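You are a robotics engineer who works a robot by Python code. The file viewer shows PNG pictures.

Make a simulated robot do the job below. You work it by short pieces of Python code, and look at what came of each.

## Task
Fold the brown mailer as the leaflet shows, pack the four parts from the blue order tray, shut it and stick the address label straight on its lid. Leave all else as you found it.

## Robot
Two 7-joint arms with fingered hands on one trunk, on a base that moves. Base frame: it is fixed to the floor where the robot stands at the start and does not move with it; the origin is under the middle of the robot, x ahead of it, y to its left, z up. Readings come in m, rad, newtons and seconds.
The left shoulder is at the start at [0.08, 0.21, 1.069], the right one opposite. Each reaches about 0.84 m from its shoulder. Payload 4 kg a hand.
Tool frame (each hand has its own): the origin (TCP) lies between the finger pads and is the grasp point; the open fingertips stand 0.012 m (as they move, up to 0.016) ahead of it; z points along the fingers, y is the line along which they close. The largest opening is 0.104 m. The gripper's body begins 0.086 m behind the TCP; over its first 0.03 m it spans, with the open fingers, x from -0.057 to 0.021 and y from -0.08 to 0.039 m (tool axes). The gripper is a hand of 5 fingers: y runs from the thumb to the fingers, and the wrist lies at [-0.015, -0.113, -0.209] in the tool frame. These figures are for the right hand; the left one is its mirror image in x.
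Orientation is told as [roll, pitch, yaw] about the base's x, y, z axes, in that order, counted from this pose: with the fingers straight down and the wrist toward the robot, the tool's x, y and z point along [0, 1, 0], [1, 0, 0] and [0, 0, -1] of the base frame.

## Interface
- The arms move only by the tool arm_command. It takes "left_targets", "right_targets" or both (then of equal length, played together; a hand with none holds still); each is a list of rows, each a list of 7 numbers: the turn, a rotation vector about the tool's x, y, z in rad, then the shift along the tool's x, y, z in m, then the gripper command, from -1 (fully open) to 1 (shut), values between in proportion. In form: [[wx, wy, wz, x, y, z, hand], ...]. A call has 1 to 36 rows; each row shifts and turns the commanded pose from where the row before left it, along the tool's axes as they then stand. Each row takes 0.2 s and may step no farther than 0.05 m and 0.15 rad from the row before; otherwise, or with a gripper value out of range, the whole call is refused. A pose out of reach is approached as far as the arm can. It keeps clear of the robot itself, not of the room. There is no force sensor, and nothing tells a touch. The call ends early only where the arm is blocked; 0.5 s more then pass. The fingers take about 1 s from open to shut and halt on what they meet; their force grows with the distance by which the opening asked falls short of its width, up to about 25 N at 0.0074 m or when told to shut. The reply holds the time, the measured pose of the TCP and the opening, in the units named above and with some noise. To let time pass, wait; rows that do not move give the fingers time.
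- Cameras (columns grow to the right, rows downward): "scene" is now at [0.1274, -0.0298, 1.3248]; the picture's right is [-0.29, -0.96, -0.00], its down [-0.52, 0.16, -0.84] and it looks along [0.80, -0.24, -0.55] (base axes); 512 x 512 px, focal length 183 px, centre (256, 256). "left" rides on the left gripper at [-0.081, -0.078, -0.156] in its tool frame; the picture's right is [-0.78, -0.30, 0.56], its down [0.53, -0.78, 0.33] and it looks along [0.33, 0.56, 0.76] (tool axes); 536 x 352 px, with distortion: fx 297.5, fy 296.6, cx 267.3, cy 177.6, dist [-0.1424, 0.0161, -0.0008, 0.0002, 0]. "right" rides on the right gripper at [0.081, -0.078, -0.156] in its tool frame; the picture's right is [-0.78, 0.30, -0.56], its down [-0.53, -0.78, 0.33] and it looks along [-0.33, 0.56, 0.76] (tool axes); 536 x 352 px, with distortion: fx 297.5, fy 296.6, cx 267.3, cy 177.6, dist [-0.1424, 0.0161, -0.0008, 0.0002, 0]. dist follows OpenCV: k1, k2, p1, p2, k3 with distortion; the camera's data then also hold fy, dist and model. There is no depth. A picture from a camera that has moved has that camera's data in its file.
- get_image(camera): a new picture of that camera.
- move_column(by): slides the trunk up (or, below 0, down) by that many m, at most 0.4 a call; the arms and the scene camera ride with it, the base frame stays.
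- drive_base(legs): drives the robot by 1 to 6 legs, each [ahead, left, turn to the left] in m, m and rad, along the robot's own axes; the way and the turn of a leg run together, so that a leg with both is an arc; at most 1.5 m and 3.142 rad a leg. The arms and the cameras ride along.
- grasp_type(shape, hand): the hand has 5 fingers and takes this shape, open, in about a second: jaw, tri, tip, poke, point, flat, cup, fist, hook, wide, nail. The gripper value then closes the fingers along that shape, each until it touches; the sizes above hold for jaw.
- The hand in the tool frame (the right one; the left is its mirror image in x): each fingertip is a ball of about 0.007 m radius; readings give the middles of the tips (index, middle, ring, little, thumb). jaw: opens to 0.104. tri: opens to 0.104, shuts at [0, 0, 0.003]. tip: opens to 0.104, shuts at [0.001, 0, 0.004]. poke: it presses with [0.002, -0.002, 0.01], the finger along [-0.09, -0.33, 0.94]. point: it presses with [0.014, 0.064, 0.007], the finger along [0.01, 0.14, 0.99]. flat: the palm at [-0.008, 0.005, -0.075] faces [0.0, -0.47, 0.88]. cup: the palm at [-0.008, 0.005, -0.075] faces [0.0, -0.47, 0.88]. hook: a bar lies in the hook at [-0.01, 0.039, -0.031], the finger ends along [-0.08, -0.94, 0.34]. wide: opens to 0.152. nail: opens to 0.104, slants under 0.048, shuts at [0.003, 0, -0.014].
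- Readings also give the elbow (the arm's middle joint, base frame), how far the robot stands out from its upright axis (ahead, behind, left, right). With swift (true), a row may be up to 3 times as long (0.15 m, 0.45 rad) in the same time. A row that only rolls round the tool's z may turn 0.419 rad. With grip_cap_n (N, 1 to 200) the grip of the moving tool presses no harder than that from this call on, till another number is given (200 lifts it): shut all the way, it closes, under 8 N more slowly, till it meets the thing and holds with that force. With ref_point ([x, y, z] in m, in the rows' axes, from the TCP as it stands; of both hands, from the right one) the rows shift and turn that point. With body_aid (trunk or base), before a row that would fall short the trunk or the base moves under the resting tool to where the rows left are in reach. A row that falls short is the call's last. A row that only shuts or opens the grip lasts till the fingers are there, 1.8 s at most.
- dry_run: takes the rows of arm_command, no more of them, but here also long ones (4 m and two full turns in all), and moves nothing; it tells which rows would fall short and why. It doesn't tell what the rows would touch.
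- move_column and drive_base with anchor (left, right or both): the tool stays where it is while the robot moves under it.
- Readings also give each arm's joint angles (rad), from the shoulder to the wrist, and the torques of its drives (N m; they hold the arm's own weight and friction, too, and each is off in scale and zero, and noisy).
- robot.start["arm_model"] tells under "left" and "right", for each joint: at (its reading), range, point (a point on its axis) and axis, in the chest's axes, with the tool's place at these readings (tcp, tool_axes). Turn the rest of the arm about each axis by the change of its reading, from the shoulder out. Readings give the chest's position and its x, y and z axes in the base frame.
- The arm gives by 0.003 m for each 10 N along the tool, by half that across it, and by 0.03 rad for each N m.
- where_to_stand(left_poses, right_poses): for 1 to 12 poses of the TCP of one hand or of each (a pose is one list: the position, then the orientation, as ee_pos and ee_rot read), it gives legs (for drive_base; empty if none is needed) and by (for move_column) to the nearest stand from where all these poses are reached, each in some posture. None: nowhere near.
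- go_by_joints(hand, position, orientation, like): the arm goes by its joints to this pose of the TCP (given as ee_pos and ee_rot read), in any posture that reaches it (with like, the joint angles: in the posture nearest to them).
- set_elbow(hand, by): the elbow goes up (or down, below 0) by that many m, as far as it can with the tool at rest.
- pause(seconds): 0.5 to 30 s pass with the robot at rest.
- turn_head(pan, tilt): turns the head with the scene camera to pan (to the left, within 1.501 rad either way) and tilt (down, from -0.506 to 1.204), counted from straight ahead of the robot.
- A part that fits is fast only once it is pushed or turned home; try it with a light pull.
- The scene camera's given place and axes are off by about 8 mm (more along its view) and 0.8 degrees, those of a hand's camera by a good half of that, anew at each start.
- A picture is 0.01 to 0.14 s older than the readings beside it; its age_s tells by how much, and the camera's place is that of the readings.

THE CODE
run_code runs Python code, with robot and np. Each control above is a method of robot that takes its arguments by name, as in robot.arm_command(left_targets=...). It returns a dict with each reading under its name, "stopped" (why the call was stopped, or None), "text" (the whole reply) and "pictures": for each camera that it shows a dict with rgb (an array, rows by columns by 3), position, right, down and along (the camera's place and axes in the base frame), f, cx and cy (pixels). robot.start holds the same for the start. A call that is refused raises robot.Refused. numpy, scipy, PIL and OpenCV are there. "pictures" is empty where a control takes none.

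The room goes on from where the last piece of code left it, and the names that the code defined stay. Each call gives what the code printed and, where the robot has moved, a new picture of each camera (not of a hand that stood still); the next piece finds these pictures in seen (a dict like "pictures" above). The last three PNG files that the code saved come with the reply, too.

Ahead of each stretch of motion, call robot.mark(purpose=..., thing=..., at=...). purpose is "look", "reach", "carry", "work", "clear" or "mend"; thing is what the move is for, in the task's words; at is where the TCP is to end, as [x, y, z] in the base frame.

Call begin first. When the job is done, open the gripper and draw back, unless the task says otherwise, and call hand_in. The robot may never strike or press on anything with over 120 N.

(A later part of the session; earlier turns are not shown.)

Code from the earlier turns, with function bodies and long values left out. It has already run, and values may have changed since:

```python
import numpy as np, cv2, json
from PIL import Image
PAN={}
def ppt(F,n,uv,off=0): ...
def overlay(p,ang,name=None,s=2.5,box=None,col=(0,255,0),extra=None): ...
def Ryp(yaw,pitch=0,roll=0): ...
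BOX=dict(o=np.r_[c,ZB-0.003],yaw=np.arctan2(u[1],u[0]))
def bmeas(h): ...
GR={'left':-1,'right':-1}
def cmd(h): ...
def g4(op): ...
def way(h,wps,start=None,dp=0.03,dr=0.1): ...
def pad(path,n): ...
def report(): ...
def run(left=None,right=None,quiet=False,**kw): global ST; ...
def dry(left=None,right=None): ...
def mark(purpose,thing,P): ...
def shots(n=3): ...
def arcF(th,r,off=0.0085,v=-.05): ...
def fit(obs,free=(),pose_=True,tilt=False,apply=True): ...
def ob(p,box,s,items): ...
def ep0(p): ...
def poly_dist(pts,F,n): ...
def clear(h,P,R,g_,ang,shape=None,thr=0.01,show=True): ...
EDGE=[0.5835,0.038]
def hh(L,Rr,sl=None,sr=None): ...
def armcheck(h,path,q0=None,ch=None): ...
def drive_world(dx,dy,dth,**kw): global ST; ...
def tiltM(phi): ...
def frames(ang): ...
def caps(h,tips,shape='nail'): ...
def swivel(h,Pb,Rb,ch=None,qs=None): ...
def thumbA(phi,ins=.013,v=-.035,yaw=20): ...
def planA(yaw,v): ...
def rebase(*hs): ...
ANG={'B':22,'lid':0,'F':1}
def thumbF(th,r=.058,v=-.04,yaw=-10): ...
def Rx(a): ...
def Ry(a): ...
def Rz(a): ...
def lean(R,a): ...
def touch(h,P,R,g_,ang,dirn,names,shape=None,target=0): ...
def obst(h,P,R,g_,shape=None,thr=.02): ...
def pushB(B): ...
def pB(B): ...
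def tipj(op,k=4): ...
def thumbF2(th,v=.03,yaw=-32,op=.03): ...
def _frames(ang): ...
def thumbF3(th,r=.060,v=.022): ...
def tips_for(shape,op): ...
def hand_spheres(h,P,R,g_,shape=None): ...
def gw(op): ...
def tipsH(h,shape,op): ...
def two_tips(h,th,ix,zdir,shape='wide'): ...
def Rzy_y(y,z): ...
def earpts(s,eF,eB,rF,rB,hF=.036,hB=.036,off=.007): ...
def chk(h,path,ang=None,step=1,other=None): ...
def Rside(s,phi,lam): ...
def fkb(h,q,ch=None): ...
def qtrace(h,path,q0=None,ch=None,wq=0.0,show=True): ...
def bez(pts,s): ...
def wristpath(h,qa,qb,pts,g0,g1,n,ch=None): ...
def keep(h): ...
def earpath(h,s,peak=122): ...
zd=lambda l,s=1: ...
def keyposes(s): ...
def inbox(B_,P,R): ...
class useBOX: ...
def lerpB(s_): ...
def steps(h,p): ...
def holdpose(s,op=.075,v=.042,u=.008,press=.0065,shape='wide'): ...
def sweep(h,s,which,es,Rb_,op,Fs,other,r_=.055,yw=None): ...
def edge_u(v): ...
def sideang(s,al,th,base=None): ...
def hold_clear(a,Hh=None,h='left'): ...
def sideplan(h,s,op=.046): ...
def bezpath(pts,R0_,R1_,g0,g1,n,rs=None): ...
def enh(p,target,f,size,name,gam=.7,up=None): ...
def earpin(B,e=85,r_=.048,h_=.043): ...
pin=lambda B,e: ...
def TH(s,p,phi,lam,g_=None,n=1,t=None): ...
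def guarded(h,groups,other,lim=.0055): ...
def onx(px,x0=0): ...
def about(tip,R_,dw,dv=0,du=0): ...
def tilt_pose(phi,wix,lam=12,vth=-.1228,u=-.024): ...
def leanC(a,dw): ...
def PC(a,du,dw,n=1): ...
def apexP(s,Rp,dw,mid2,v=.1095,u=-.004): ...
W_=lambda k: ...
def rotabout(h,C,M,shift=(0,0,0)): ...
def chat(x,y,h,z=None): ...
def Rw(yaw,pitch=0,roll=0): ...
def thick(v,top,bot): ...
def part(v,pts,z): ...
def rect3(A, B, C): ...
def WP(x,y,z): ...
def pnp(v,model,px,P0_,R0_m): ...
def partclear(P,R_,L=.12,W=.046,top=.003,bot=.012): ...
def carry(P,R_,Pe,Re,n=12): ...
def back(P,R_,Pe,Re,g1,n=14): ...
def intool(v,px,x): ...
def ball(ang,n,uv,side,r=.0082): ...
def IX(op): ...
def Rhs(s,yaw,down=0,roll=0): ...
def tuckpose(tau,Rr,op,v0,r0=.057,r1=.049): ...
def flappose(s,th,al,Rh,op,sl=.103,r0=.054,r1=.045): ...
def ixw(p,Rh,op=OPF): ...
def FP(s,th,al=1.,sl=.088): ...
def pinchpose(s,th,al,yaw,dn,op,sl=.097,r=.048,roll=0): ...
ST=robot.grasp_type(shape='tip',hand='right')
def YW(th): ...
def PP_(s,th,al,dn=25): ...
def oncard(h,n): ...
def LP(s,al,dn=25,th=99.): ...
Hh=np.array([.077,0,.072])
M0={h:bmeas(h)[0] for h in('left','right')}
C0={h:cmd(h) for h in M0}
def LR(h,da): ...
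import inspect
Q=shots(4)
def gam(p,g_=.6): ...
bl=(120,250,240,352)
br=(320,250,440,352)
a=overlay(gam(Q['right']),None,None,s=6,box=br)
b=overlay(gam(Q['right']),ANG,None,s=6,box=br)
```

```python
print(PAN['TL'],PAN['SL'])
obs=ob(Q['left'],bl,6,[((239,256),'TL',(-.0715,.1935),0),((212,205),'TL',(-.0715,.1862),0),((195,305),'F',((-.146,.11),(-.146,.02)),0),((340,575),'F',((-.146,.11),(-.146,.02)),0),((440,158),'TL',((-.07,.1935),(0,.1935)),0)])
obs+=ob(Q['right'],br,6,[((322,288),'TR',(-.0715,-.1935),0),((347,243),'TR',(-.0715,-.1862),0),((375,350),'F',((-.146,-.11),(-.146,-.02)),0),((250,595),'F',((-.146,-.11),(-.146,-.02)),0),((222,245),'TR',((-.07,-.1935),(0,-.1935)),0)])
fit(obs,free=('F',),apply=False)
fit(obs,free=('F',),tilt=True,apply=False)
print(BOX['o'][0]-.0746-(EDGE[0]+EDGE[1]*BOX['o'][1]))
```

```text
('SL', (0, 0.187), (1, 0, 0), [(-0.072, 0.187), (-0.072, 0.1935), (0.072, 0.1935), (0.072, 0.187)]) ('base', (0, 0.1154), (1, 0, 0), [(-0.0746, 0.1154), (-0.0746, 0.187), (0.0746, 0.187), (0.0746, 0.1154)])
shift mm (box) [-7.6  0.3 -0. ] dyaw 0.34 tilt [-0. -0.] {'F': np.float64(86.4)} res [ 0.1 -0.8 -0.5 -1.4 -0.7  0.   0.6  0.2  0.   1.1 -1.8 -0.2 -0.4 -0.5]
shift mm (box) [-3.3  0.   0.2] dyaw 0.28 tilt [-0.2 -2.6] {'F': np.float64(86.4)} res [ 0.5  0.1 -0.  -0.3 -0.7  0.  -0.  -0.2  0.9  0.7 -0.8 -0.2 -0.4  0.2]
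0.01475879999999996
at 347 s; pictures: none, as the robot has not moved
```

```python
def LR2(h,da,du): 
    p=LR(h,da);return (p[0]+np.array([du,0,0]),p[1],p[2])
pl=[LR2('left',d,du) for d,du in((17,.001),(20,.002),(23,.003),(26,.004),(27,.004))]
pr=[LR2('right',d,du) for d,du in((17,.001),(20,.002),(23,.003),(26,.004),(27,.004))]
print(steps('left',pl),steps('right',pr));dry(pl,pr)
mark('work','mailer lid with dust flaps',pr[-1][0])
run(pl,pr)
Q=shots(3)
ANG['lid']=45
overlay(gam(Q['scene'],.8),ANG,'s.png',s=6,box=(185,200,335,330))
overlay(gam(Q['left'],.7),ANG,'l.png',s=3.5,box=(110,130,430,352))
overlay(gam(Q['right'],.7),ANG,'r.png',s=3.5,box=(110,130,430,352))
```

```text
(np.float64(0.006), np.float64(0.0)) (np.float64(0.006), np.float64(0.0))
every row is in reach
left 
left tcp [-0.0337  0.1031  0.1102] err mm [-5.4  4.9  4.7] rot [ 0.2 -0.6  0.8] gap 0.0001 ix [-0.0271  0.1066  0.11  ] th [-0.0334  0.0945  0.1103]
    q [0.504, -0.522, -0.846, 2.112, -1.157, -0.695, 2.11] tq [-1.85, -1.51, -4.29, 2.2, 0.36, 1.1, -0.35] elb [-0.55  0.1   0.11]
right tcp [-0.032  -0.1025  0.11  ] err mm [-3.8 -4.4  5.4] rot [ 0.  -1.1 -1. ] gap 0.0 ix [-0.0264 -0.1065  0.109 ] th [-0.0312 -0.0951  0.11  ]
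    q [0.335, -0.316, -1.04, 2.0, -1.347, -1.15, 2.414] tq [-1.1, -0.51, -3.72, 2.56, 0.47, 1.47, -0.21] elb [-0.48 -0.23  0.09]
at 348 s; pictures: scene, right, left, s.png, l.png, r.png
```

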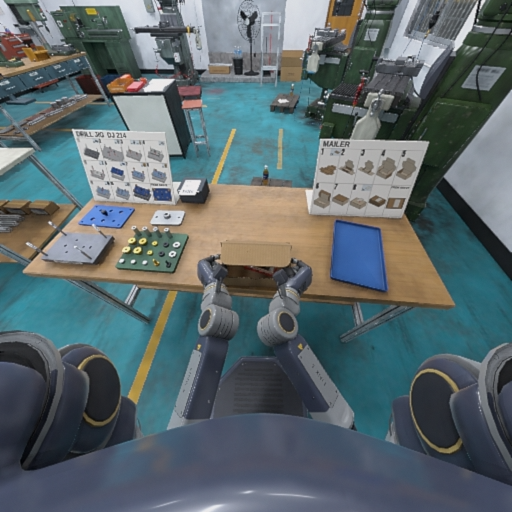

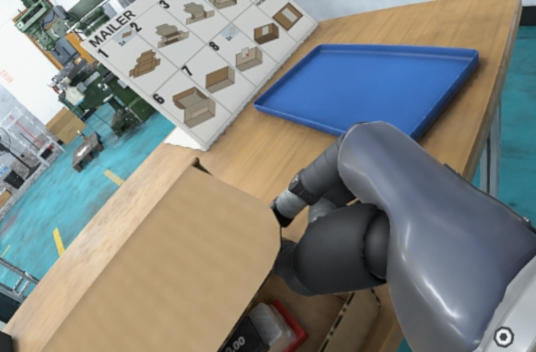

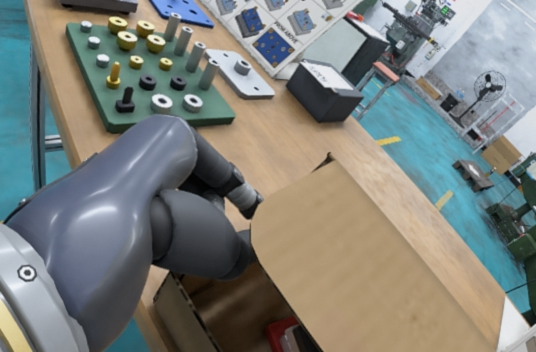

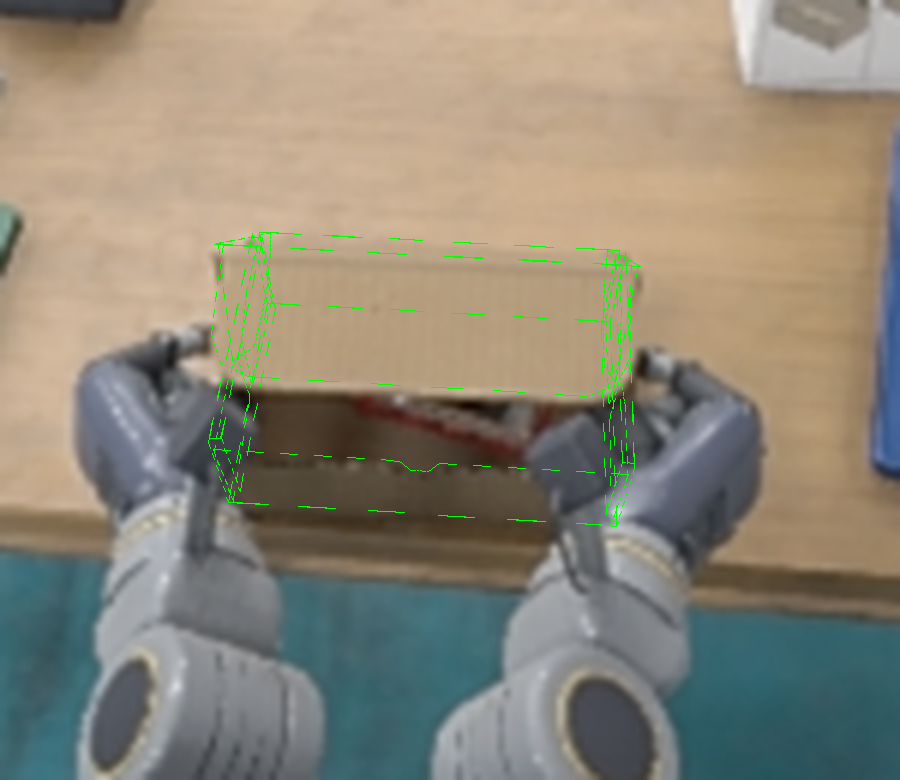

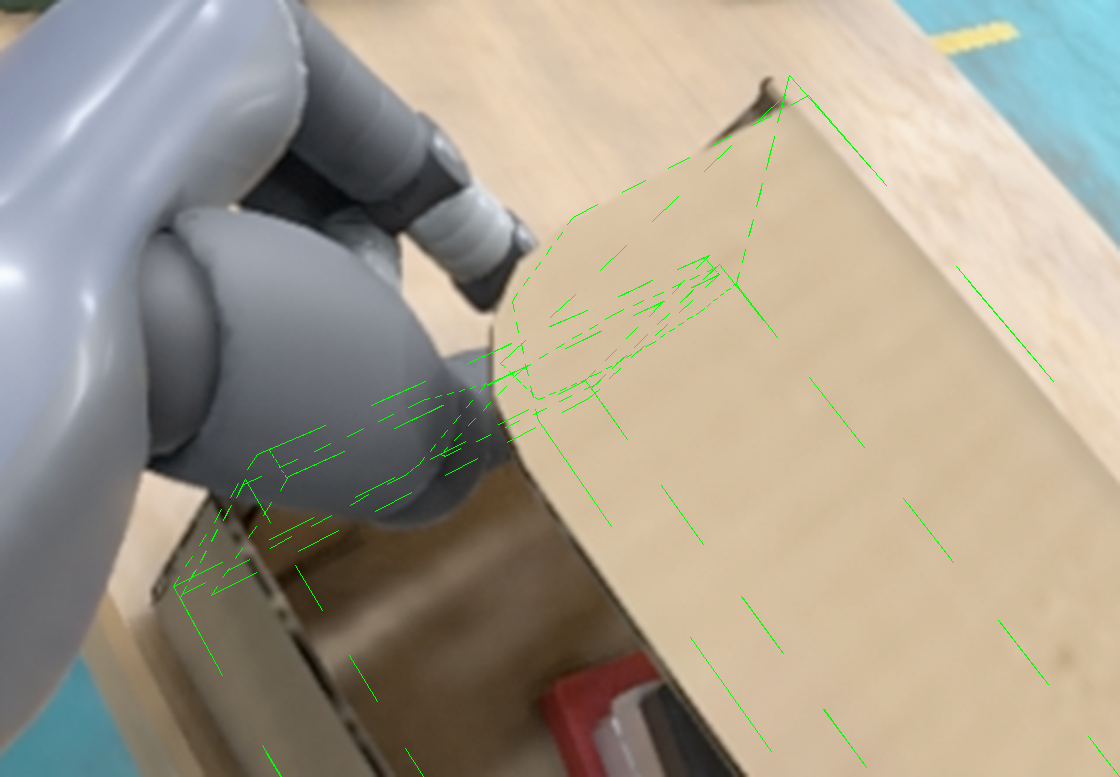

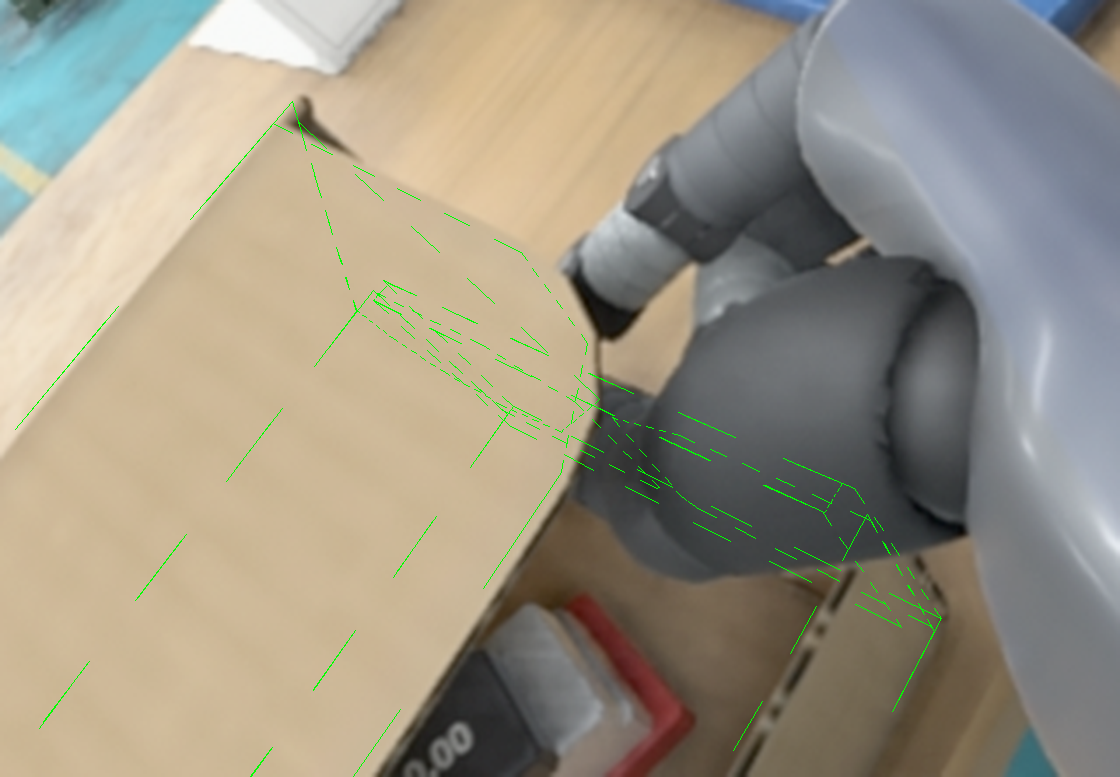

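```python
b3=(110,130,430,352)
TE=((.357,.07),(.357,-.07));FE=((-.146,.1),(-.146,-.1));LE=((.2906,.1),(.2906,-.1))
obs=ob(Q['left'],b3,3.5,[((772,84),'lid',(.2906,.1044),0),((560,512),'tuck',TE,0),((738,768),'tuck',TE,0),((250,545),'F',FE,0),((380,762),'F',FE,0),((153,597),'SL',(-.0746,.1154),0)])
obs+=ob(Q['right'],b3,3.5,[((303,102),'lid',(.2906,-.1044),0),((560,507),'tuck',TE,0),((388,765),'tuck',TE,0),((845,580),'F',FE,0),((745,765),'F',FE,0),((945,612),'SR',(-.0746,-.1154),0)])
obs+=ob(Q['scene'],(185,200,335,330),6,[((213,256),'lid',(.2906,.1044),0),((640,272),'lid',(.2906,-.1044),0),((250,388),'tuck',TE,0),((560,398),'tuck',TE,0),((270,463),'F',FE,0),((500,468),'F',FE,0)])
fit(obs,free=('F','lid','tuck'),tilt=True,apply=False)
fit(obs,free=('F','lid','tuck','B'),apply=False)
fit(obs,free=('F','lid','tuck'),apply=True)
print(BOX);report()
```

```text
shift mm (box) [-4.1  0.5  2.3] dyaw 1.26 tilt [0.2 1. ] {'F': np.float64(84.3), 'lid': np.float64(46.7), 'tuck': np.float64(63.3)} res [-0.  -0.3 -0.5  0.8 -0.7  0.2  0.4 -0.   0.2  0.2  0.2 -0.5  0.2  0.3
  0.4  0.   0.  -0.3  0.3 -0.3  0.2 -0.2  0.2 -0.6]
shift mm (box) [-2.8  0.   0. ] dyaw 1.09 tilt [0. 0.] {'F': np.float64(85.6), 'lid': np.float64(44.3), 'tuck': np.float64(63.9), 'B': np.float64(88.8)} res [-0.4 -0.2 -0.5  0.8 -0.5  0.3  1.2  1.  -0.2  0.2  0.2 -0.5  0.   0.2
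  0.4  0.6 -0.  -0.3  0.2 -0.3  0.2 -0.2  0.1 -0.7]
shift mm (box) [-2.9  0.   0. ] dyaw 1.09 tilt [0. 0.] {'F': np.float64(85.7), 'lid': np.float64(45.3), 'tuck': np.float64(64.3)} res [-0.2  0.1 -0.5  0.8 -0.5  0.3  1.1  1.1 -0.4  0.5  0.2 -0.5  0.   0.2
  0.5  0.7  0.  -0.4  0.2 -0.4  0.3 -0.2  0.1 -0.7]
{'o': array([ 0.65957766, -0.27249686,  0.84990399]), 'yaw': np.float64(-0.005005619715646715)}
left tcp [-0.0288  0.1036  0.1102] err mm [-5.3  5.   4.7] rot [ 0.2 -0.6  0.8] gap 0.0001 ix [-0.0222  0.107   0.11  ] th [-0.0287  0.095   0.1103]
    q [0.504, -0.522, -0.846, 2.112, -1.157, -0.695, 2.11] tq [-1.85, -1.51, -4.29, 2.2, 0.36, 1.1, -0.35] elb [-0.54  0.11  0.11]
right tcp [-0.031 -0.102  0.11 ] err mm [-3.9 -4.3  5.4] rot [-0.  -1.1 -1. ] gap 0.0 ix [-0.0255 -0.106   0.109 ] th [-0.0301 -0.0946  0.11  ]
    q [0.335, -0.316, -1.04, 2.0, -1.347, -1.15, 2.414] tq [-1.1, -0.51, -3.72, 2.56, 0.47, 1.47, -0.21] elb [-0.48 -0.23  0.09]
at 348 s; pictures: none, as the robot has not moved
```

```python
print(tips_for('tip',.046))
def lidpose(al,tau,si=.119,rt=.044,v0=-.03,dv=.02,gi=0.,gt=0.):
    A=dict(ANG);A.update(lid=al+90-ANG['B'],tuck=tau)
    I=ball(A,'lid',(.1453+si,v0+dv/2),-1,.0082+gi);T=ball(A,'tuck',(.2906+rt,v0-dv/2),-1,.0082+gt);d=I-T
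    Rr=Ryp(np.degrees(np.arctan2(d[1],d[0])),np.degrees(np.arctan2(d[2],np.hypot(d[0],d[1]))));op=np.linalg.norm(d)-.0145
    return ((I+T)/2-Rr@np.array([0,0,.003]),Rr,g4(op)),A,op
OL=(*bmeas('left'),1.)
for al,tau in((43.5,64),(46,75),(49,86),(52,96),(55,104),(60,104),(64,104),(68,104),(70,104)):
    p,A,op=lidpose(al,tau);F_=frames(A)
    print(al,tau,np.round(p[0],4),'op',round(op,4),'pitch',round(np.degrees(np.arcsin(p[1][2,1]))),'tip',np.round(ppt(F_,'tuck',(.357,0),0),4),clear('right',*p,A),'hh',hh(OL,p))
print(np.round(ppt(frames(ANG),'F',(-.146,0),0),4))
```

```text
[[0, 0.03, 0.003], [-0.0087, -0.0047, -0.0464], [-0.0251, -0.0069, -0.0549], [-0.037, -0.0079, -0.0615], [0, -0.03, 0.003]]
43.5 64 [-0.0328 -0.0299  0.1711] op 0.0573 pitch -6 tip [-0.0863  0.      0.1576] {'lid': (-1, [0, 35, 3]), 'tuck': (0, [0, -36, 3])} hh 50
46 75 [-0.0362 -0.03    0.1621] op 0.0551 pitch 3 tip [-0.0844  0.      0.1389] {'lid': (0, [0, 35, 3]), 'tuck': (0, [0, -35, 3])} hh 25
49 86 [-0.039  -0.0302  0.1522] op 0.0523 pitch 12 tip [-0.0795  0.      0.1205] {'lid': (-1, [0, 33, 3]), 'tuck': (-1, [0, -33, 3])} hh 10
52 96 [-0.0407 -0.0304  0.1431] op 0.0494 pitch 21 tip [-0.0726  0.      0.1053] {'lid': (-1, [0, 31, 3]), 'tuck': (-1, [0, -31, 3])} hh 16
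55 104 [-0.0419 -0.0305  0.1349] op 0.0468 pitch 29 tip [-0.0658  0.      0.0935] {'lid': (0, [0, 31, 3]), 'tuck': (0, [0, -30, 3])} hh 29
60 104 [-0.0469 -0.0307  0.1243] op 0.0468 pitch 34 tip [-0.0671  0.      0.081 ] {'lid': (0, [0, 30, 3]), 'tuck': (0, [0, -31, 3])} hh 21
64 104 [-0.0502 -0.0307  0.1155] op 0.0468 pitch 37 tip [-0.0673  0.      0.0709] {'lid': (0, [0, 30, 3]), 'tuck': (0, [0, -31, 3])} hh 20
68 104 [-0.0528 -0.0309  0.1065] op 0.0468 pitch 41 tip [-0.0669  0.      0.0608] {'F': (5, [0, -32, -1]), 'lid': (0, [0, 30, 3]), 'tuck': (0, [0, -31, 3])} hh 25
70 104 [-0.0539 -0.0309  0.102 ] op 0.0468 pitch 43 tip [-0.0664  0.      0.0558] {'F': (0, [0, -32, -1]), 'lid': (0, [0, 30, 3]), 'tuck': (0, [0, -30, 3])} hh 30
[-0.08    0.      0.0727]
at 348 s; pictures: none, as the robot has not moved
```

```python
Pr,Rr=cmd('right');Pm=bmeas('right')[0]
pA,A0,opA=lidpose(43.5,64,gi=.004,gt=.006)
pB,_,_=lidpose(43.5,64,gi=-.0005,gt=.003)
P1=Pm+np.array([0,-.001,-.001])
p1=way('right',[(P1,Rr,g4(.016),2),(P1,Rr,g4(.02),1),(P1+[-.022,-.004,.006],Rr,g4(.022),1)])
pts=[p1[-1][0],np.array([-.095,-.115,.122]),np.array([-.095,-.20,.13]),np.array([-.06,-.19,.26]),np.array([-.035,-.04,.235]),pA[0]]
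def sm(a,b): return lambda s_:(lambda t:t*t*(3-2*t))(np.clip((s_-a)/(b-a),0,1))
n=18;p2=bezpath(pts,Rr,pA[1],0,0,n,rs=lambda s_:np.clip((s_-.1)/.8,0,1))
p2=[(a,b,g4(.022+(opA-.022)*sm(.3,.75)((i+1)/n))) for i,(a,b,c) in enumerate(p2)]
PR=p1+p2
print(steps('right',PR));chk('right',PR,ANG);qtrace('right',PR[::2]+PR[-1:],wq=.15);dry(keep('left'),PR)
```

```text
(np.float64(0.023), np.float64(0.13))
0 [-0.029 -0.1    0.107] 0.85 {'dR': (0, [0, 11, 3])} {} hh 38
1 [-0.031 -0.103  0.109] 0.69 {'dR': (4, [0, -15, 3])} {} hh 41
2 [-0.031 -0.103  0.109] 0.62 {'dR': (6, [0, -17, 3])} {} hh 41
3 [-0.053 -0.107  0.115] 0.58 {'dR': (5, [0, -18, 3])} {} hh 47
4 [-0.063 -0.111  0.117] 0.58 {} {} hh 53
5 [-0.071 -0.119  0.12 ] 0.58 {} {} hh 66
6 [-0.077 -0.128  0.125] 0.58 {} {} hh 92
7 [-0.08  -0.137  0.132] 0.58 {} {} hh 117
8 [-0.081 -0.145  0.141] 0.58 {} {} hh 127
9 [-0.081 -0.151  0.151] 0.56 {} {} hh 136
10 [-0.079 -0.154  0.163] 0.5 {} {} hh 143
11 [-0.076 -0.154  0.175] 0.39 {} {} hh 147
12 [-0.071 -0.15   0.187] 0.25 {} {} hh 148
13 [-0.066 -0.143  0.198] 0.11 {} {} hh 146
14 [-0.061 -0.132  0.207] -0.02 {} {} hh 142
15 [-0.055 -0.118  0.213] -0.13 {} {} hh 134
16 [-0.05  -0.101  0.216] -0.19 {} {} hh 125
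17 [-0.045 -0.083  0.216] -0.2 {} {} hh 113
18 [-0.04  -0.065  0.211] -0.2 {} {} hh 100
19 [-0.036 -0.049  0.203] -0.2 {} {} hh 86
20 [-0.034 -0.037  0.191] -0.2 {} {} hh 72
21 [-0.032 -0.03   0.175] -0.2 {'lid': (3, [0, 38, 3]), 'tuck': (5, [0, -38, 3])} {} hh 58
0 [ 0.45 -0.36 -1.09  1.99 -1.34 -1.07  2.36] e 0.000 [-0.5  -0.21  0.09]
1 [ 0.5  -0.42 -1.1   2.01 -1.36 -1.02  2.34] e 0.000 [-0.51 -0.2   0.1 ]
2 [ 0.34 -0.52 -0.98  2.1  -1.44 -1.01  2.37] e 0.000 [-0.54 -0.21  0.11]
3 [ 0.21 -0.59 -0.8   2.24 -1.29 -0.92  2.12] e 0.000 [-0.56 -0.22  0.13]
4 [ 0.13 -0.55 -0.62  2.41 -0.87 -0.93  1.58] e 0.000 [-0.56 -0.23  0.12]
5 [ 0.14 -0.31 -0.49  2.52 -0.44 -1.23  1.08] e 0.000 [-0.49 -0.24  0.09]
6 [ 0.17  0.11 -0.44  2.51 -0.16 -1.69  0.83] e 0.000 [-0.37 -0.25  0.07]
7 [ 0.22  0.5  -0.52  2.39  0.09 -2.01  0.8 ] e 0.000 [-0.26 -0.27  0.1 ]
8 [ 0.7   1.34 -1.24  2.21  0.9  -1.7   1.43] e 0.000 [-0.17 -0.43  0.3 ]
9 [ 0.57  1.62 -1.37  2.    1.16 -1.52  1.32] e 0.000 [-0.14 -0.41  0.38]
10 [ 0.43  1.64 -1.45  1.86  1.2  -1.48  1.21] e 0.000 [-0.12 -0.37  0.39]
11 [ 0.4   1.61 -1.49  1.85  1.16 -1.46  1.22] e 0.000 [-0.11 -0.37  0.38]
right hand would fall short: row 11, 12, 13, 14, 15, 16 (row 11: the arm would meet the robot's body; short by 0.007 m and 0.07 rad; another posture of the arm reaches the last pose; with body_aid the robot looks for a place from which the rows are in reach)
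left
at 348 s; pictures: scene
```

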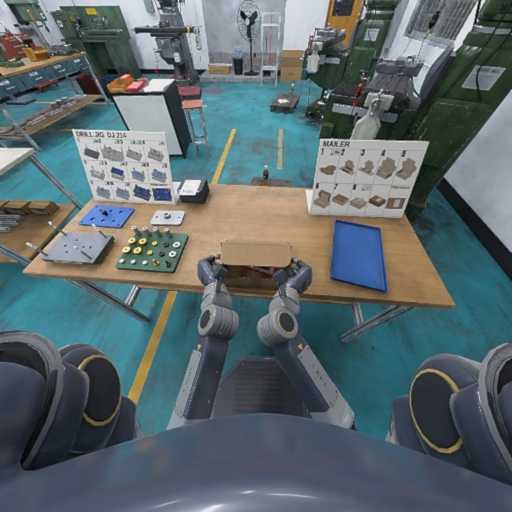

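```python
def mkpath(pts,n,r0,r1,pe):
    p2=bezpath(pts,Rr,pe[1],0,0,n,rs=lambda s_:np.clip((s_-r0)/(r1-r0),0,1))
    return [(a,b,g4(.022+(opA-.022)*sm(.35,.8)((i+1)/n))) for i,(a,b,c) in enumerate(p2)]
def minclear(h,path,A,skip=(0,0)):
    w=(99,None,None)
    for i,p in list(enumerate(path))[skip[0]:len(path)-skip[1]]:
        for k,v in clear(h,*p,A,thr=.03).items():
            if v[0]<w[0]: w=(v[0],k,i,v[1])
    return w
for pts,r0,r1 in (([p1[-1][0],[-.09,-.125,.122],[-.06,-.25,.12],[.02,-.24,.24],[-.03,-.05,.24],pA[0]],.2,.95),
                  ([p1[-1][0],[-.09,-.125,.122],[-.06,-.25,.12],[.02,-.24,.24],[-.03,-.05,.24],pA[0]],.1,.85),
                  ([p1[-1][0],[-.09,-.13,.122],[-.05,-.22,.13],[.0,-.2,.24],[-.03,-.05,.23],pA[0]],.15,.95)):
    PR=p1+mkpath([np.array(q) for q in pts],18,r0,r1,pA)
    print(steps('right',PR),minclear('right',PR,ANG,(4,1)));dry(keep('left'),PR)
```

```text
(np.float64(0.024), np.float64(0.139)) (7, 'dR', 4, [0, -18, 3])
every row is in reach
left 
(np.float64(0.024), np.float64(0.139)) (7, 'dR', 4, [0, -18, 3])
every row is in reach
left 
(np.float64(0.023), np.float64(0.13)) (7, 'dR', 4, [0, -18, 3])
every row is in reach
left
at 348 s; pictures: scene
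```

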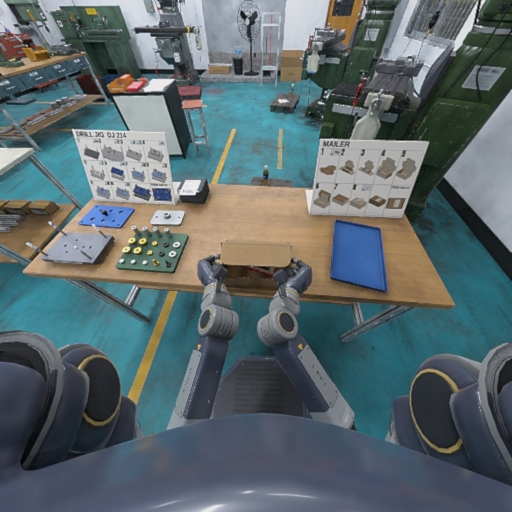

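```python
mark('clear','right dust flap',PR[12][0])
run(keep('left'),PR[:13])
Q=shots(3)
overlay(gam(Q['right'],.7),None,'r0.png',s=2)
overlay(gam(Q['right'],.7),ANG,'r.png',s=2)
overlay(gam(Q['scene'],.8),ANG,'s.png',s=6,box=(185,200,335,330))
```

```text
left tcp [-0.0265  0.1005  0.1086] err mm [-3.   1.8  3. ] rot [-0.  -0.2  0.3] gap 0.0001 ix [-0.0199  0.1037  0.1083] th [-0.0274  0.0931  0.1068]
    q [0.503, -0.518, -0.848, 2.112, -1.141, -0.698, 2.098] tq [-0.55, -1.42, -3.44, 3.46, 0.03, 0.68, -0.25] elb [-0.54  0.11  0.11]
right tcp [-0.0408 -0.1653  0.1798] err mm [-3.7 -1.7  0.1] rot [ 0.3 -0.2 -0.2] gap 0.0284 ix [-0.0195 -0.1752  0.1795] th [-0.0592 -0.1516  0.1729]
    q [0.136, 0.045, -0.326, 2.456, -0.155, -1.511, 0.883] tq [0.35, 3.12, -0.77, 3.79, -0.21, 1.19, 0.06] elb [-0.39 -0.24  0.07]
at 352 s; pictures: scene, right, r0.png, r.png, s.png
```

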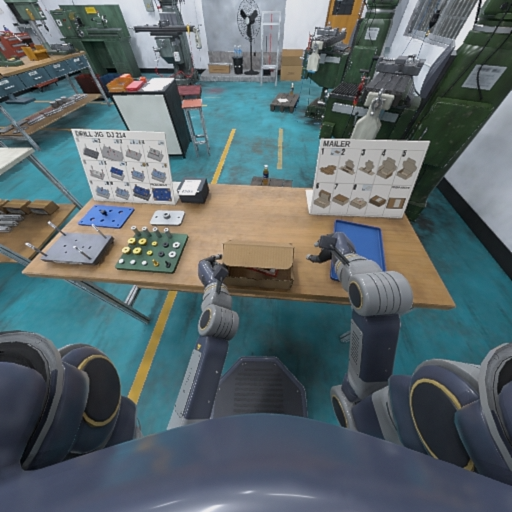

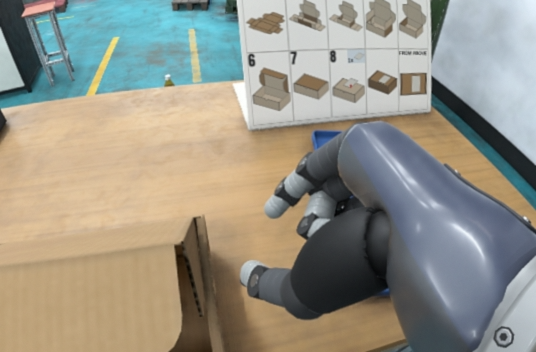

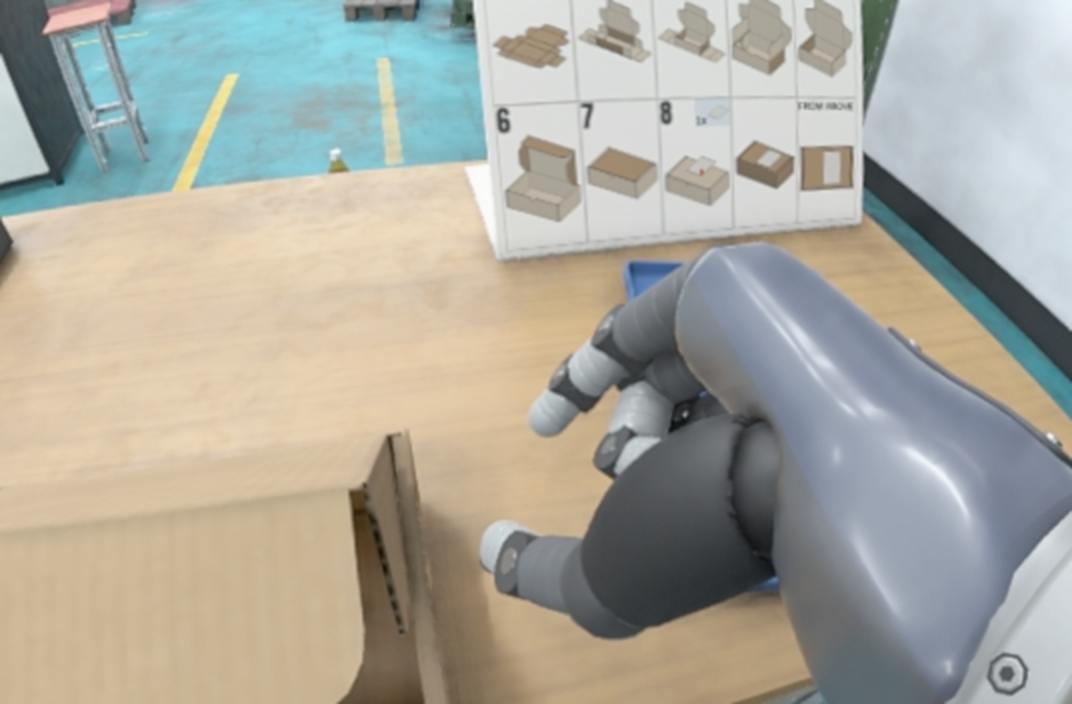

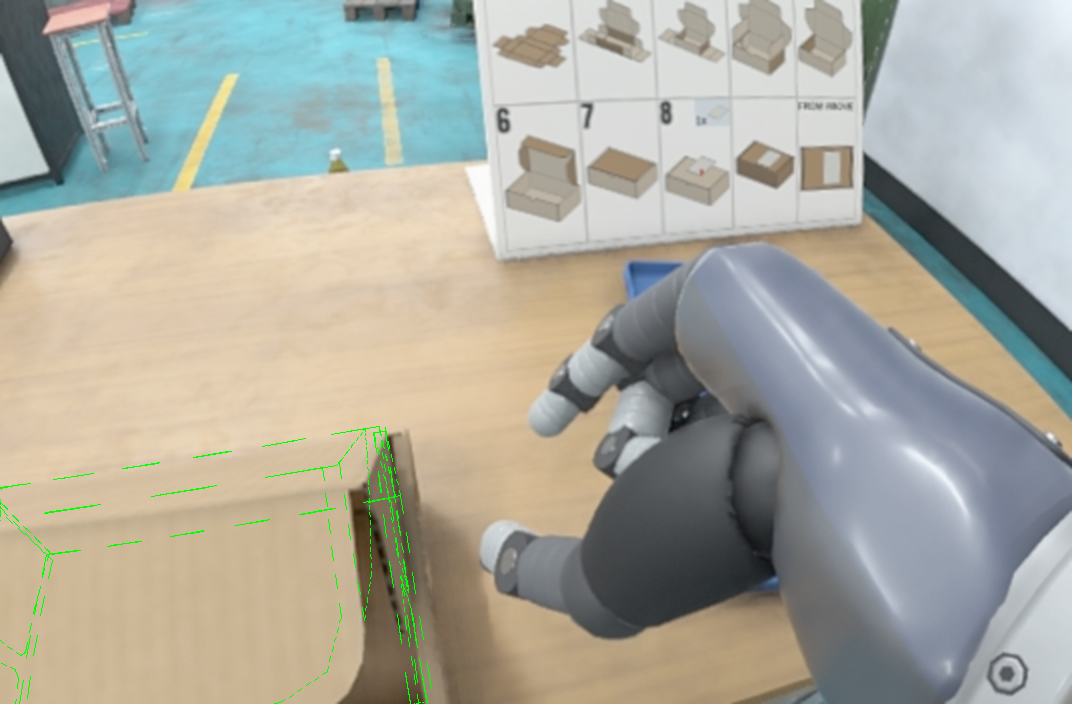

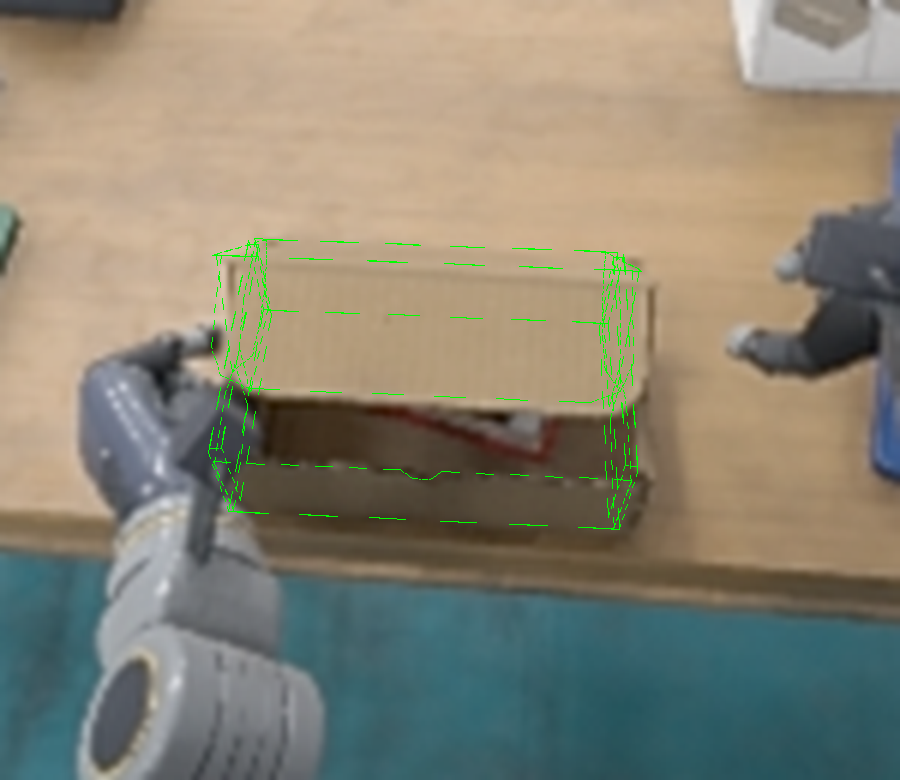

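```python
b4=(130,200,260,352)
overlay(gam(Q['right'],.6),None,'r.png',s=6,box=b4)
overlay(gam(Q['left'],.7),None,'l.png',s=3.5,box=b3)
overlay(gam(Q['scene'],.8),None,'s.png',s=10,box=(205,225,305,305))
```

```text
at 352 s; pictures: r.png, l.png, s.png
```

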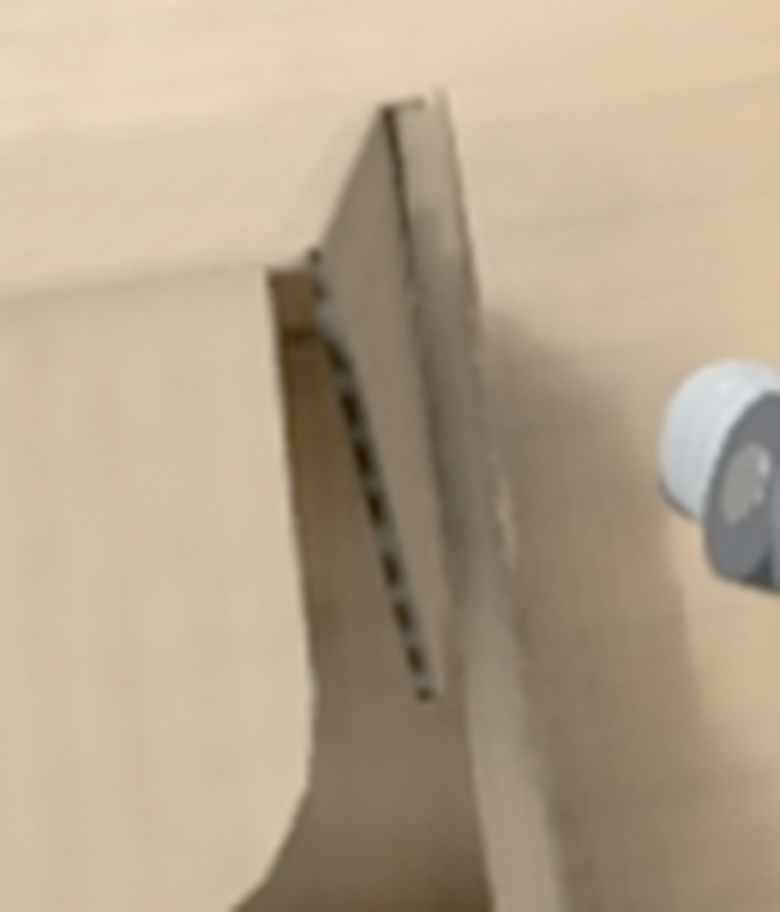

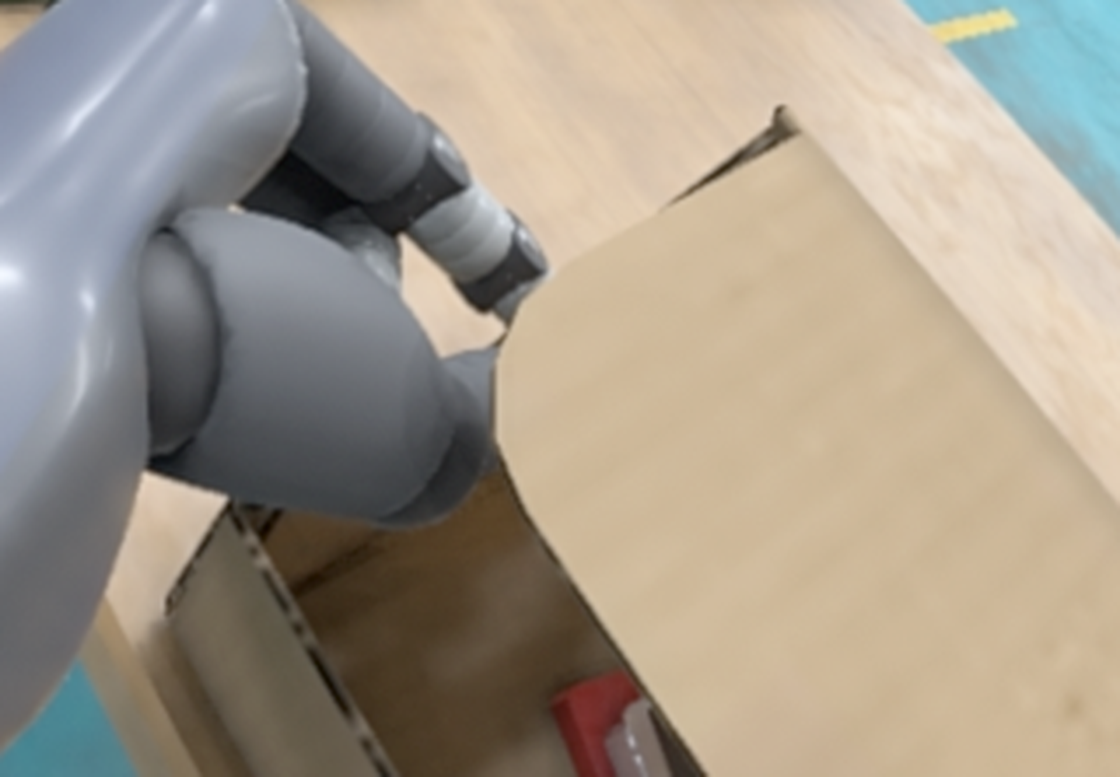

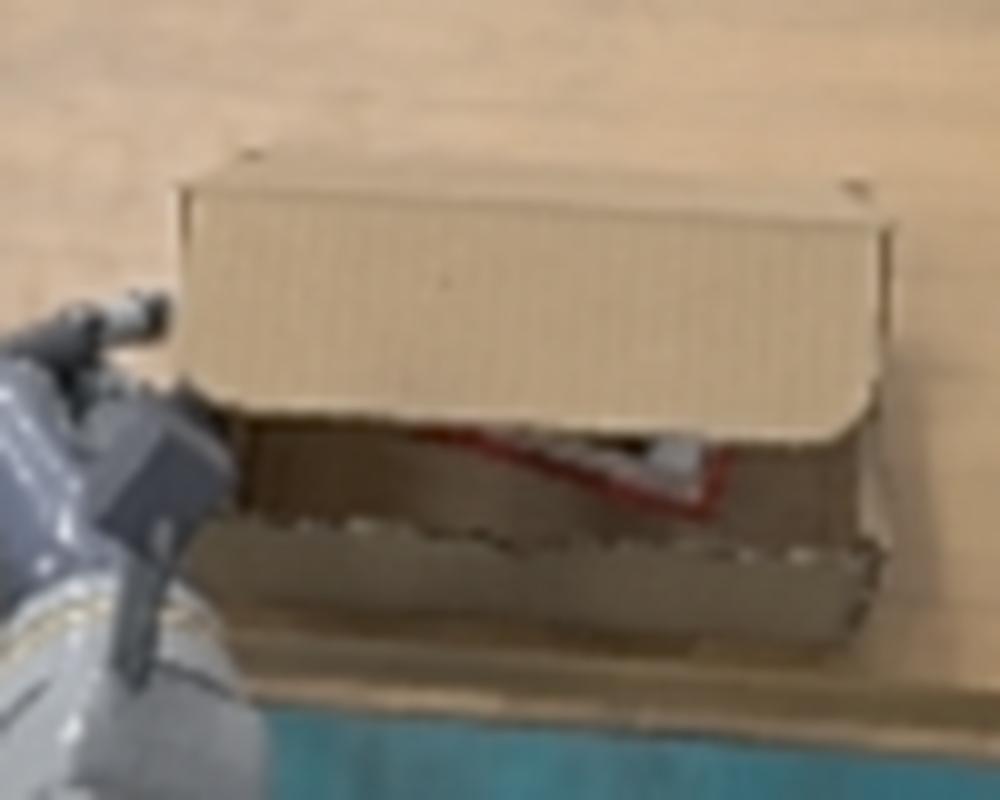

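```python
bs=(205,225,305,305)
obs=ob(Q['left'],b3,3.5,[((783,110),'lid',(.2906,.1044),0),((550,550),'tuck',TE,0),((690,770),'tuck',TE,0),((265,565),'F',FE,0),((385,770),'F',FE,0),((166,610),'SL',(-.0746,.1154),0)])
obs+=ob(Q['right'],b4,6,[((310,268),'lid',(.2906,-.1044),0),((268,270),'lid',(.2906,-.1),0),((438,92),'TR',(.072,-.187),0),((495,900),'TR',((-.07,-.1935),(0,-.1935)),0),((400,150),'TR',((-.07,-.1935),(0,-.1935)),0),((20,300),'lid',LE,0),((427,695),'dR',(.263,-.167),0)])
obs+=ob(Q['scene'],bs,10,[((182,187),'lid',(.2906,.1044),0),((888,226),'lid',(.2906,-.1044),0),((250,415),'tuck',TE,0),((790,444),'tuck',TE,0),((300,525),'F',FE,0),((800,553),'F',FE,0),((876,553),'F',(-.146,-.112),0)])
fit(obs,free=('F','lid','tuck','dR'),tilt=True,apply=False)
fit(obs,free=('F','lid','tuck','dR','B'),apply=True)
print(BOX,ANG['lid']+ANG['B']-90);report()
```

```text
shift mm (box) [-1.9 -8.5  3.7] dyaw -1.64 tilt [ 0.1 -0.4] {'F': np.float64(86.0), 'lid': np.float64(47.3), 'tuck': np.float64(58.6), 'dR': np.float64(88.6)} res [-1.2 -0.6 -1.1  1.1 -0.   0.2  0.2 -0.9  0.5 -1.3  0.4 -0.6 -0.3  0.5
 -0.5 -0.9 -0.7  0.2  0.7 -0.3 -0.1  1.1  0.4  0.6 -0.1  0.3 -0.3 -0.
  0.9]
shift mm (box) [-0.9 -8.4  0. ] dyaw -1.81 tilt [ 0. -0.] {'F': np.float64(85.6), 'lid': np.float64(44.4), 'tuck': np.float64(61.2), 'dR': np.float64(88.2), 'B': np.float64(89.9)} res [-1.8  0.5 -1.1  1.   0.1  0.2  0.8 -0.8  0.  -1.8 -0.  -1.1 -0.   1.8
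 -0.2 -1.1 -0.1  0.3  1.3 -0.2 -0.3  0.9  0.3  0.7 -0.1  0.3 -0.5 -0.3
  1. ]
{'o': array([ 0.6586786 , -0.28090793,  0.84990399]), 'yaw': np.float64(-0.036659696909126765)} 44.30123612665574
left tcp [-0.0291  0.108   0.1086] err mm [-3.1  1.7  3. ] rot [-0.  -0.2  0.3] gap 0.0001 ix [-0.0226  0.1115  0.1083] th [-0.0298  0.1006  0.1068]
    q [0.503, -0.518, -0.848, 2.112, -1.141, -0.698, 2.098] tq [-0.55, -1.42, -3.44, 3.46, 0.03, 0.68, -0.25] elb [-0.54  0.1   0.11]
right tcp [-0.0349 -0.1581  0.1798] err mm [-3.7 -1.8  0.1] rot [ 0.3 -0.2 -0.2] gap 0.0284 ix [-0.0134 -0.1673  0.1795] th [-0.0537 -0.145   0.1729]
    q [0.136, 0.045, -0.326, 2.456, -0.155, -1.511, 0.883] tq [0.35, 3.12, -0.77, 3.79, -0.21, 1.19, 0.06] elb [-0.38 -0.25  0.07]
at 352 s; pictures: none, as the robot has not moved
```

```python
AL=ANG['lid']+ANG['B']-90
pA,A0,opA=lidpose(AL,ANG['tuck'],v0=-.02,gi=.006,gt=.007)
Pc,Rc=cmd('right');op0=(1-GR['right'])/2*.104
n=10
p2=bezpath([Pc,Pc+[.012,.005,.045],np.array([-.03,-.045,.235]),pA[0]],Rc,pA[1],0,0,n,rs=lambda s_:min(1,s_/.9))
p2=[(a,b,g4(op0+(opA-op0)*min(1,(i+1)/5))) for i,(a,b,c) in enumerate(p2)]
print(steps('right',p2),minclear('right',p2,ANG,(0,1)),min(hh((*bmeas('left'),1.),q) for q in p2),opA);dry(keep('left'),p2)
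mark('reach','mailer lid and tuck',pA[0])
run(keep('left'),p2)
Q=shots(3)
overlay(gam(Q['right'],.8),ANG,'r.png',s=2)
overlay(gam(Q['left'],.8),ANG,'l.png',s=2,extra=[bmeas('right')[0]+bmeas('right')[1]@np.array(t) for t in np.array(ST['right_fingertips'])[[0,4]]])
```

```text
(np.float64(0.019), np.float64(0.115)) (18, 'lid', 8, [0, 39, 3]) 56 0.06400496781798423
every row is in reach
left 
left tcp [-0.0279  0.1087  0.1086] err mm [-1.9  2.4  3.1] rot [-0.  -0.1  0.2] gap 0.0001 ix [-0.0214  0.1121  0.1083] th [-0.0286  0.1012  0.1069]
    q [0.501, -0.522, -0.848, 2.11, -1.143, -0.696, 2.101] tq [-0.59, -1.09, -2.88, 3.88, -0.03, 0.76, -0.31] elb [-0.54  0.1   0.12]
right tcp [-0.037  -0.0215  0.1773] err mm [-1.7 -1.7  1.1] rot [ 0.2  0.1 -0. ] gap 0.0668 ix [-0.0007 -0.0126  0.1662] th [-0.075  -0.0331  0.1798]
    q [0.293, 1.239, -1.173, 1.876, 0.855, -1.836, 1.086] tq [0.31, 10.11, 4.26, 1.2, -0.68, 0.44, 0.04] elb [-0.1  -0.32  0.26]
at 355 s; pictures: scene, right, r.png, l.png
```

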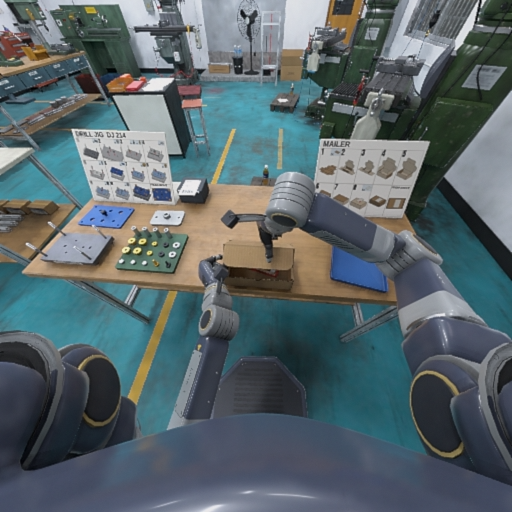

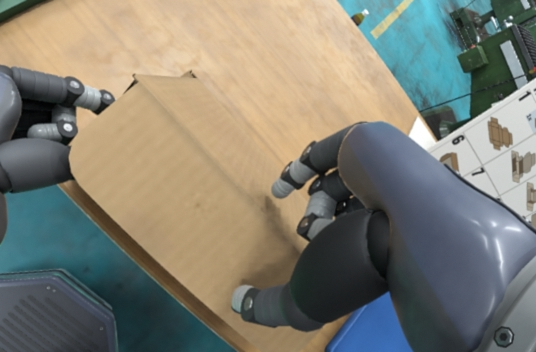

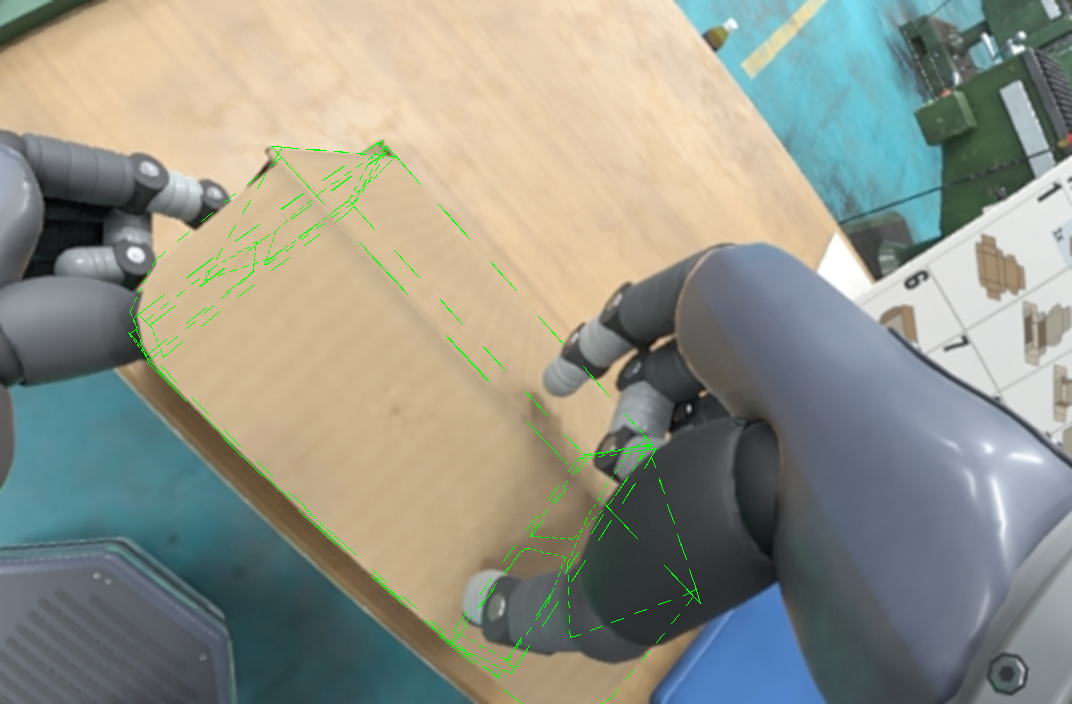

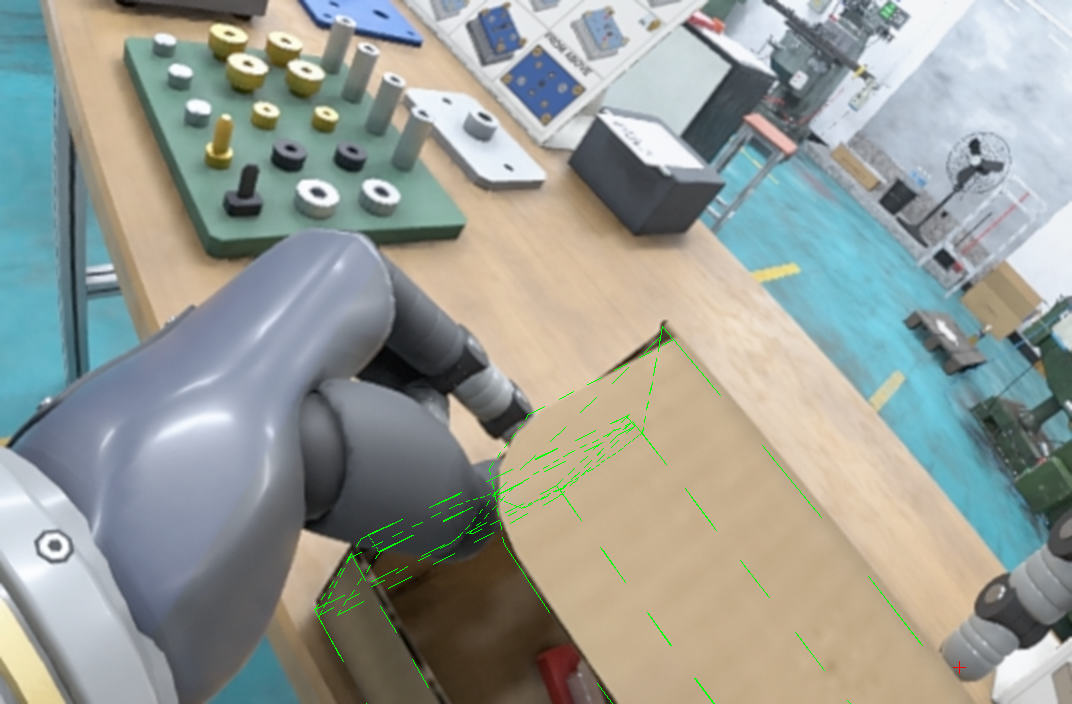

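```python
pB,_,opB=lidpose(AL+.5,ANG['tuck']+2,v0=-.02,gi=0,gt=0)
pr=way('right',[(*pB,3)])
Pl,Rl=cmd('left');Pm=bmeas('left')[0];P1=Pm+np.array([0,-.001,-.001])
pl=keep('left')*3+way('left',[(P1,Rl,g4(.016),2),(P1,Rl,g4(.02),1),(P1+[-.022,.002,.006],Rl,g4(.022),1)])
Rl2=Rhs(1,38,22)
pl+=bezpath([pl[-1][0],np.array([-.085,.118,.118]),np.array([-.09,.15,.122]),np.array([-.075,.175,.125])],Rl,Rl2,g4(.022),g4(.022),6)
print(steps('left',pl),minclear('left',pl,ANG,(7,0)),[obst('left',*q) for q in pl[-2:]]);dry(pl,pr)
mark('clear','left dust flap',pl[-1][0])
run(pl,pr)
Q=shots(3)
ANG['tuck']+=2
overlay(gam(Q['right'],.8),ANG,'r.png',s=2)
overlay(gam(Q['left'],.7),ANG,'l.png',s=2)
```

```text
(np.float64(0.023), np.float64(0.052)) (9, 'dL', 7, [0, -18, 3]) [{}, {}]
every row is in reach
left 
left tcp [-0.075   0.1743  0.1266] err mm [-0.  -0.7  1.6] rot [-0.1  0.4 -0.5] gap 0.0224 ix [-0.0611  0.1863  0.1247] th [-0.0849  0.1576  0.1261]
    q [-0.443, -0.717, 0.361, 2.311, -0.086, -0.382, 1.67] tq [0.27, -1.04, -0.29, 6.65, -0.35, 1.13, 0.0] elb [-0.6   0.25  0.16]
right tcp [-0.0394 -0.0205  0.1694] err mm [-2.  -0.6  0.5] rot [ 0.5 -0.2 -0.2] gap 0.0579 ix [-0.0054 -0.0114  0.1628] th [-0.0753 -0.0306  0.1693]
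    q [0.335, 1.234, -1.241, 1.939, 0.813, -1.773, 1.115] tq [-0.5, 9.92, 3.71, 1.37, -0.3, 0.32, 0.11] elb [-0.11 -0.34  0.27]
at 358 s; pictures: scene, right, left, r.png, l.png
```

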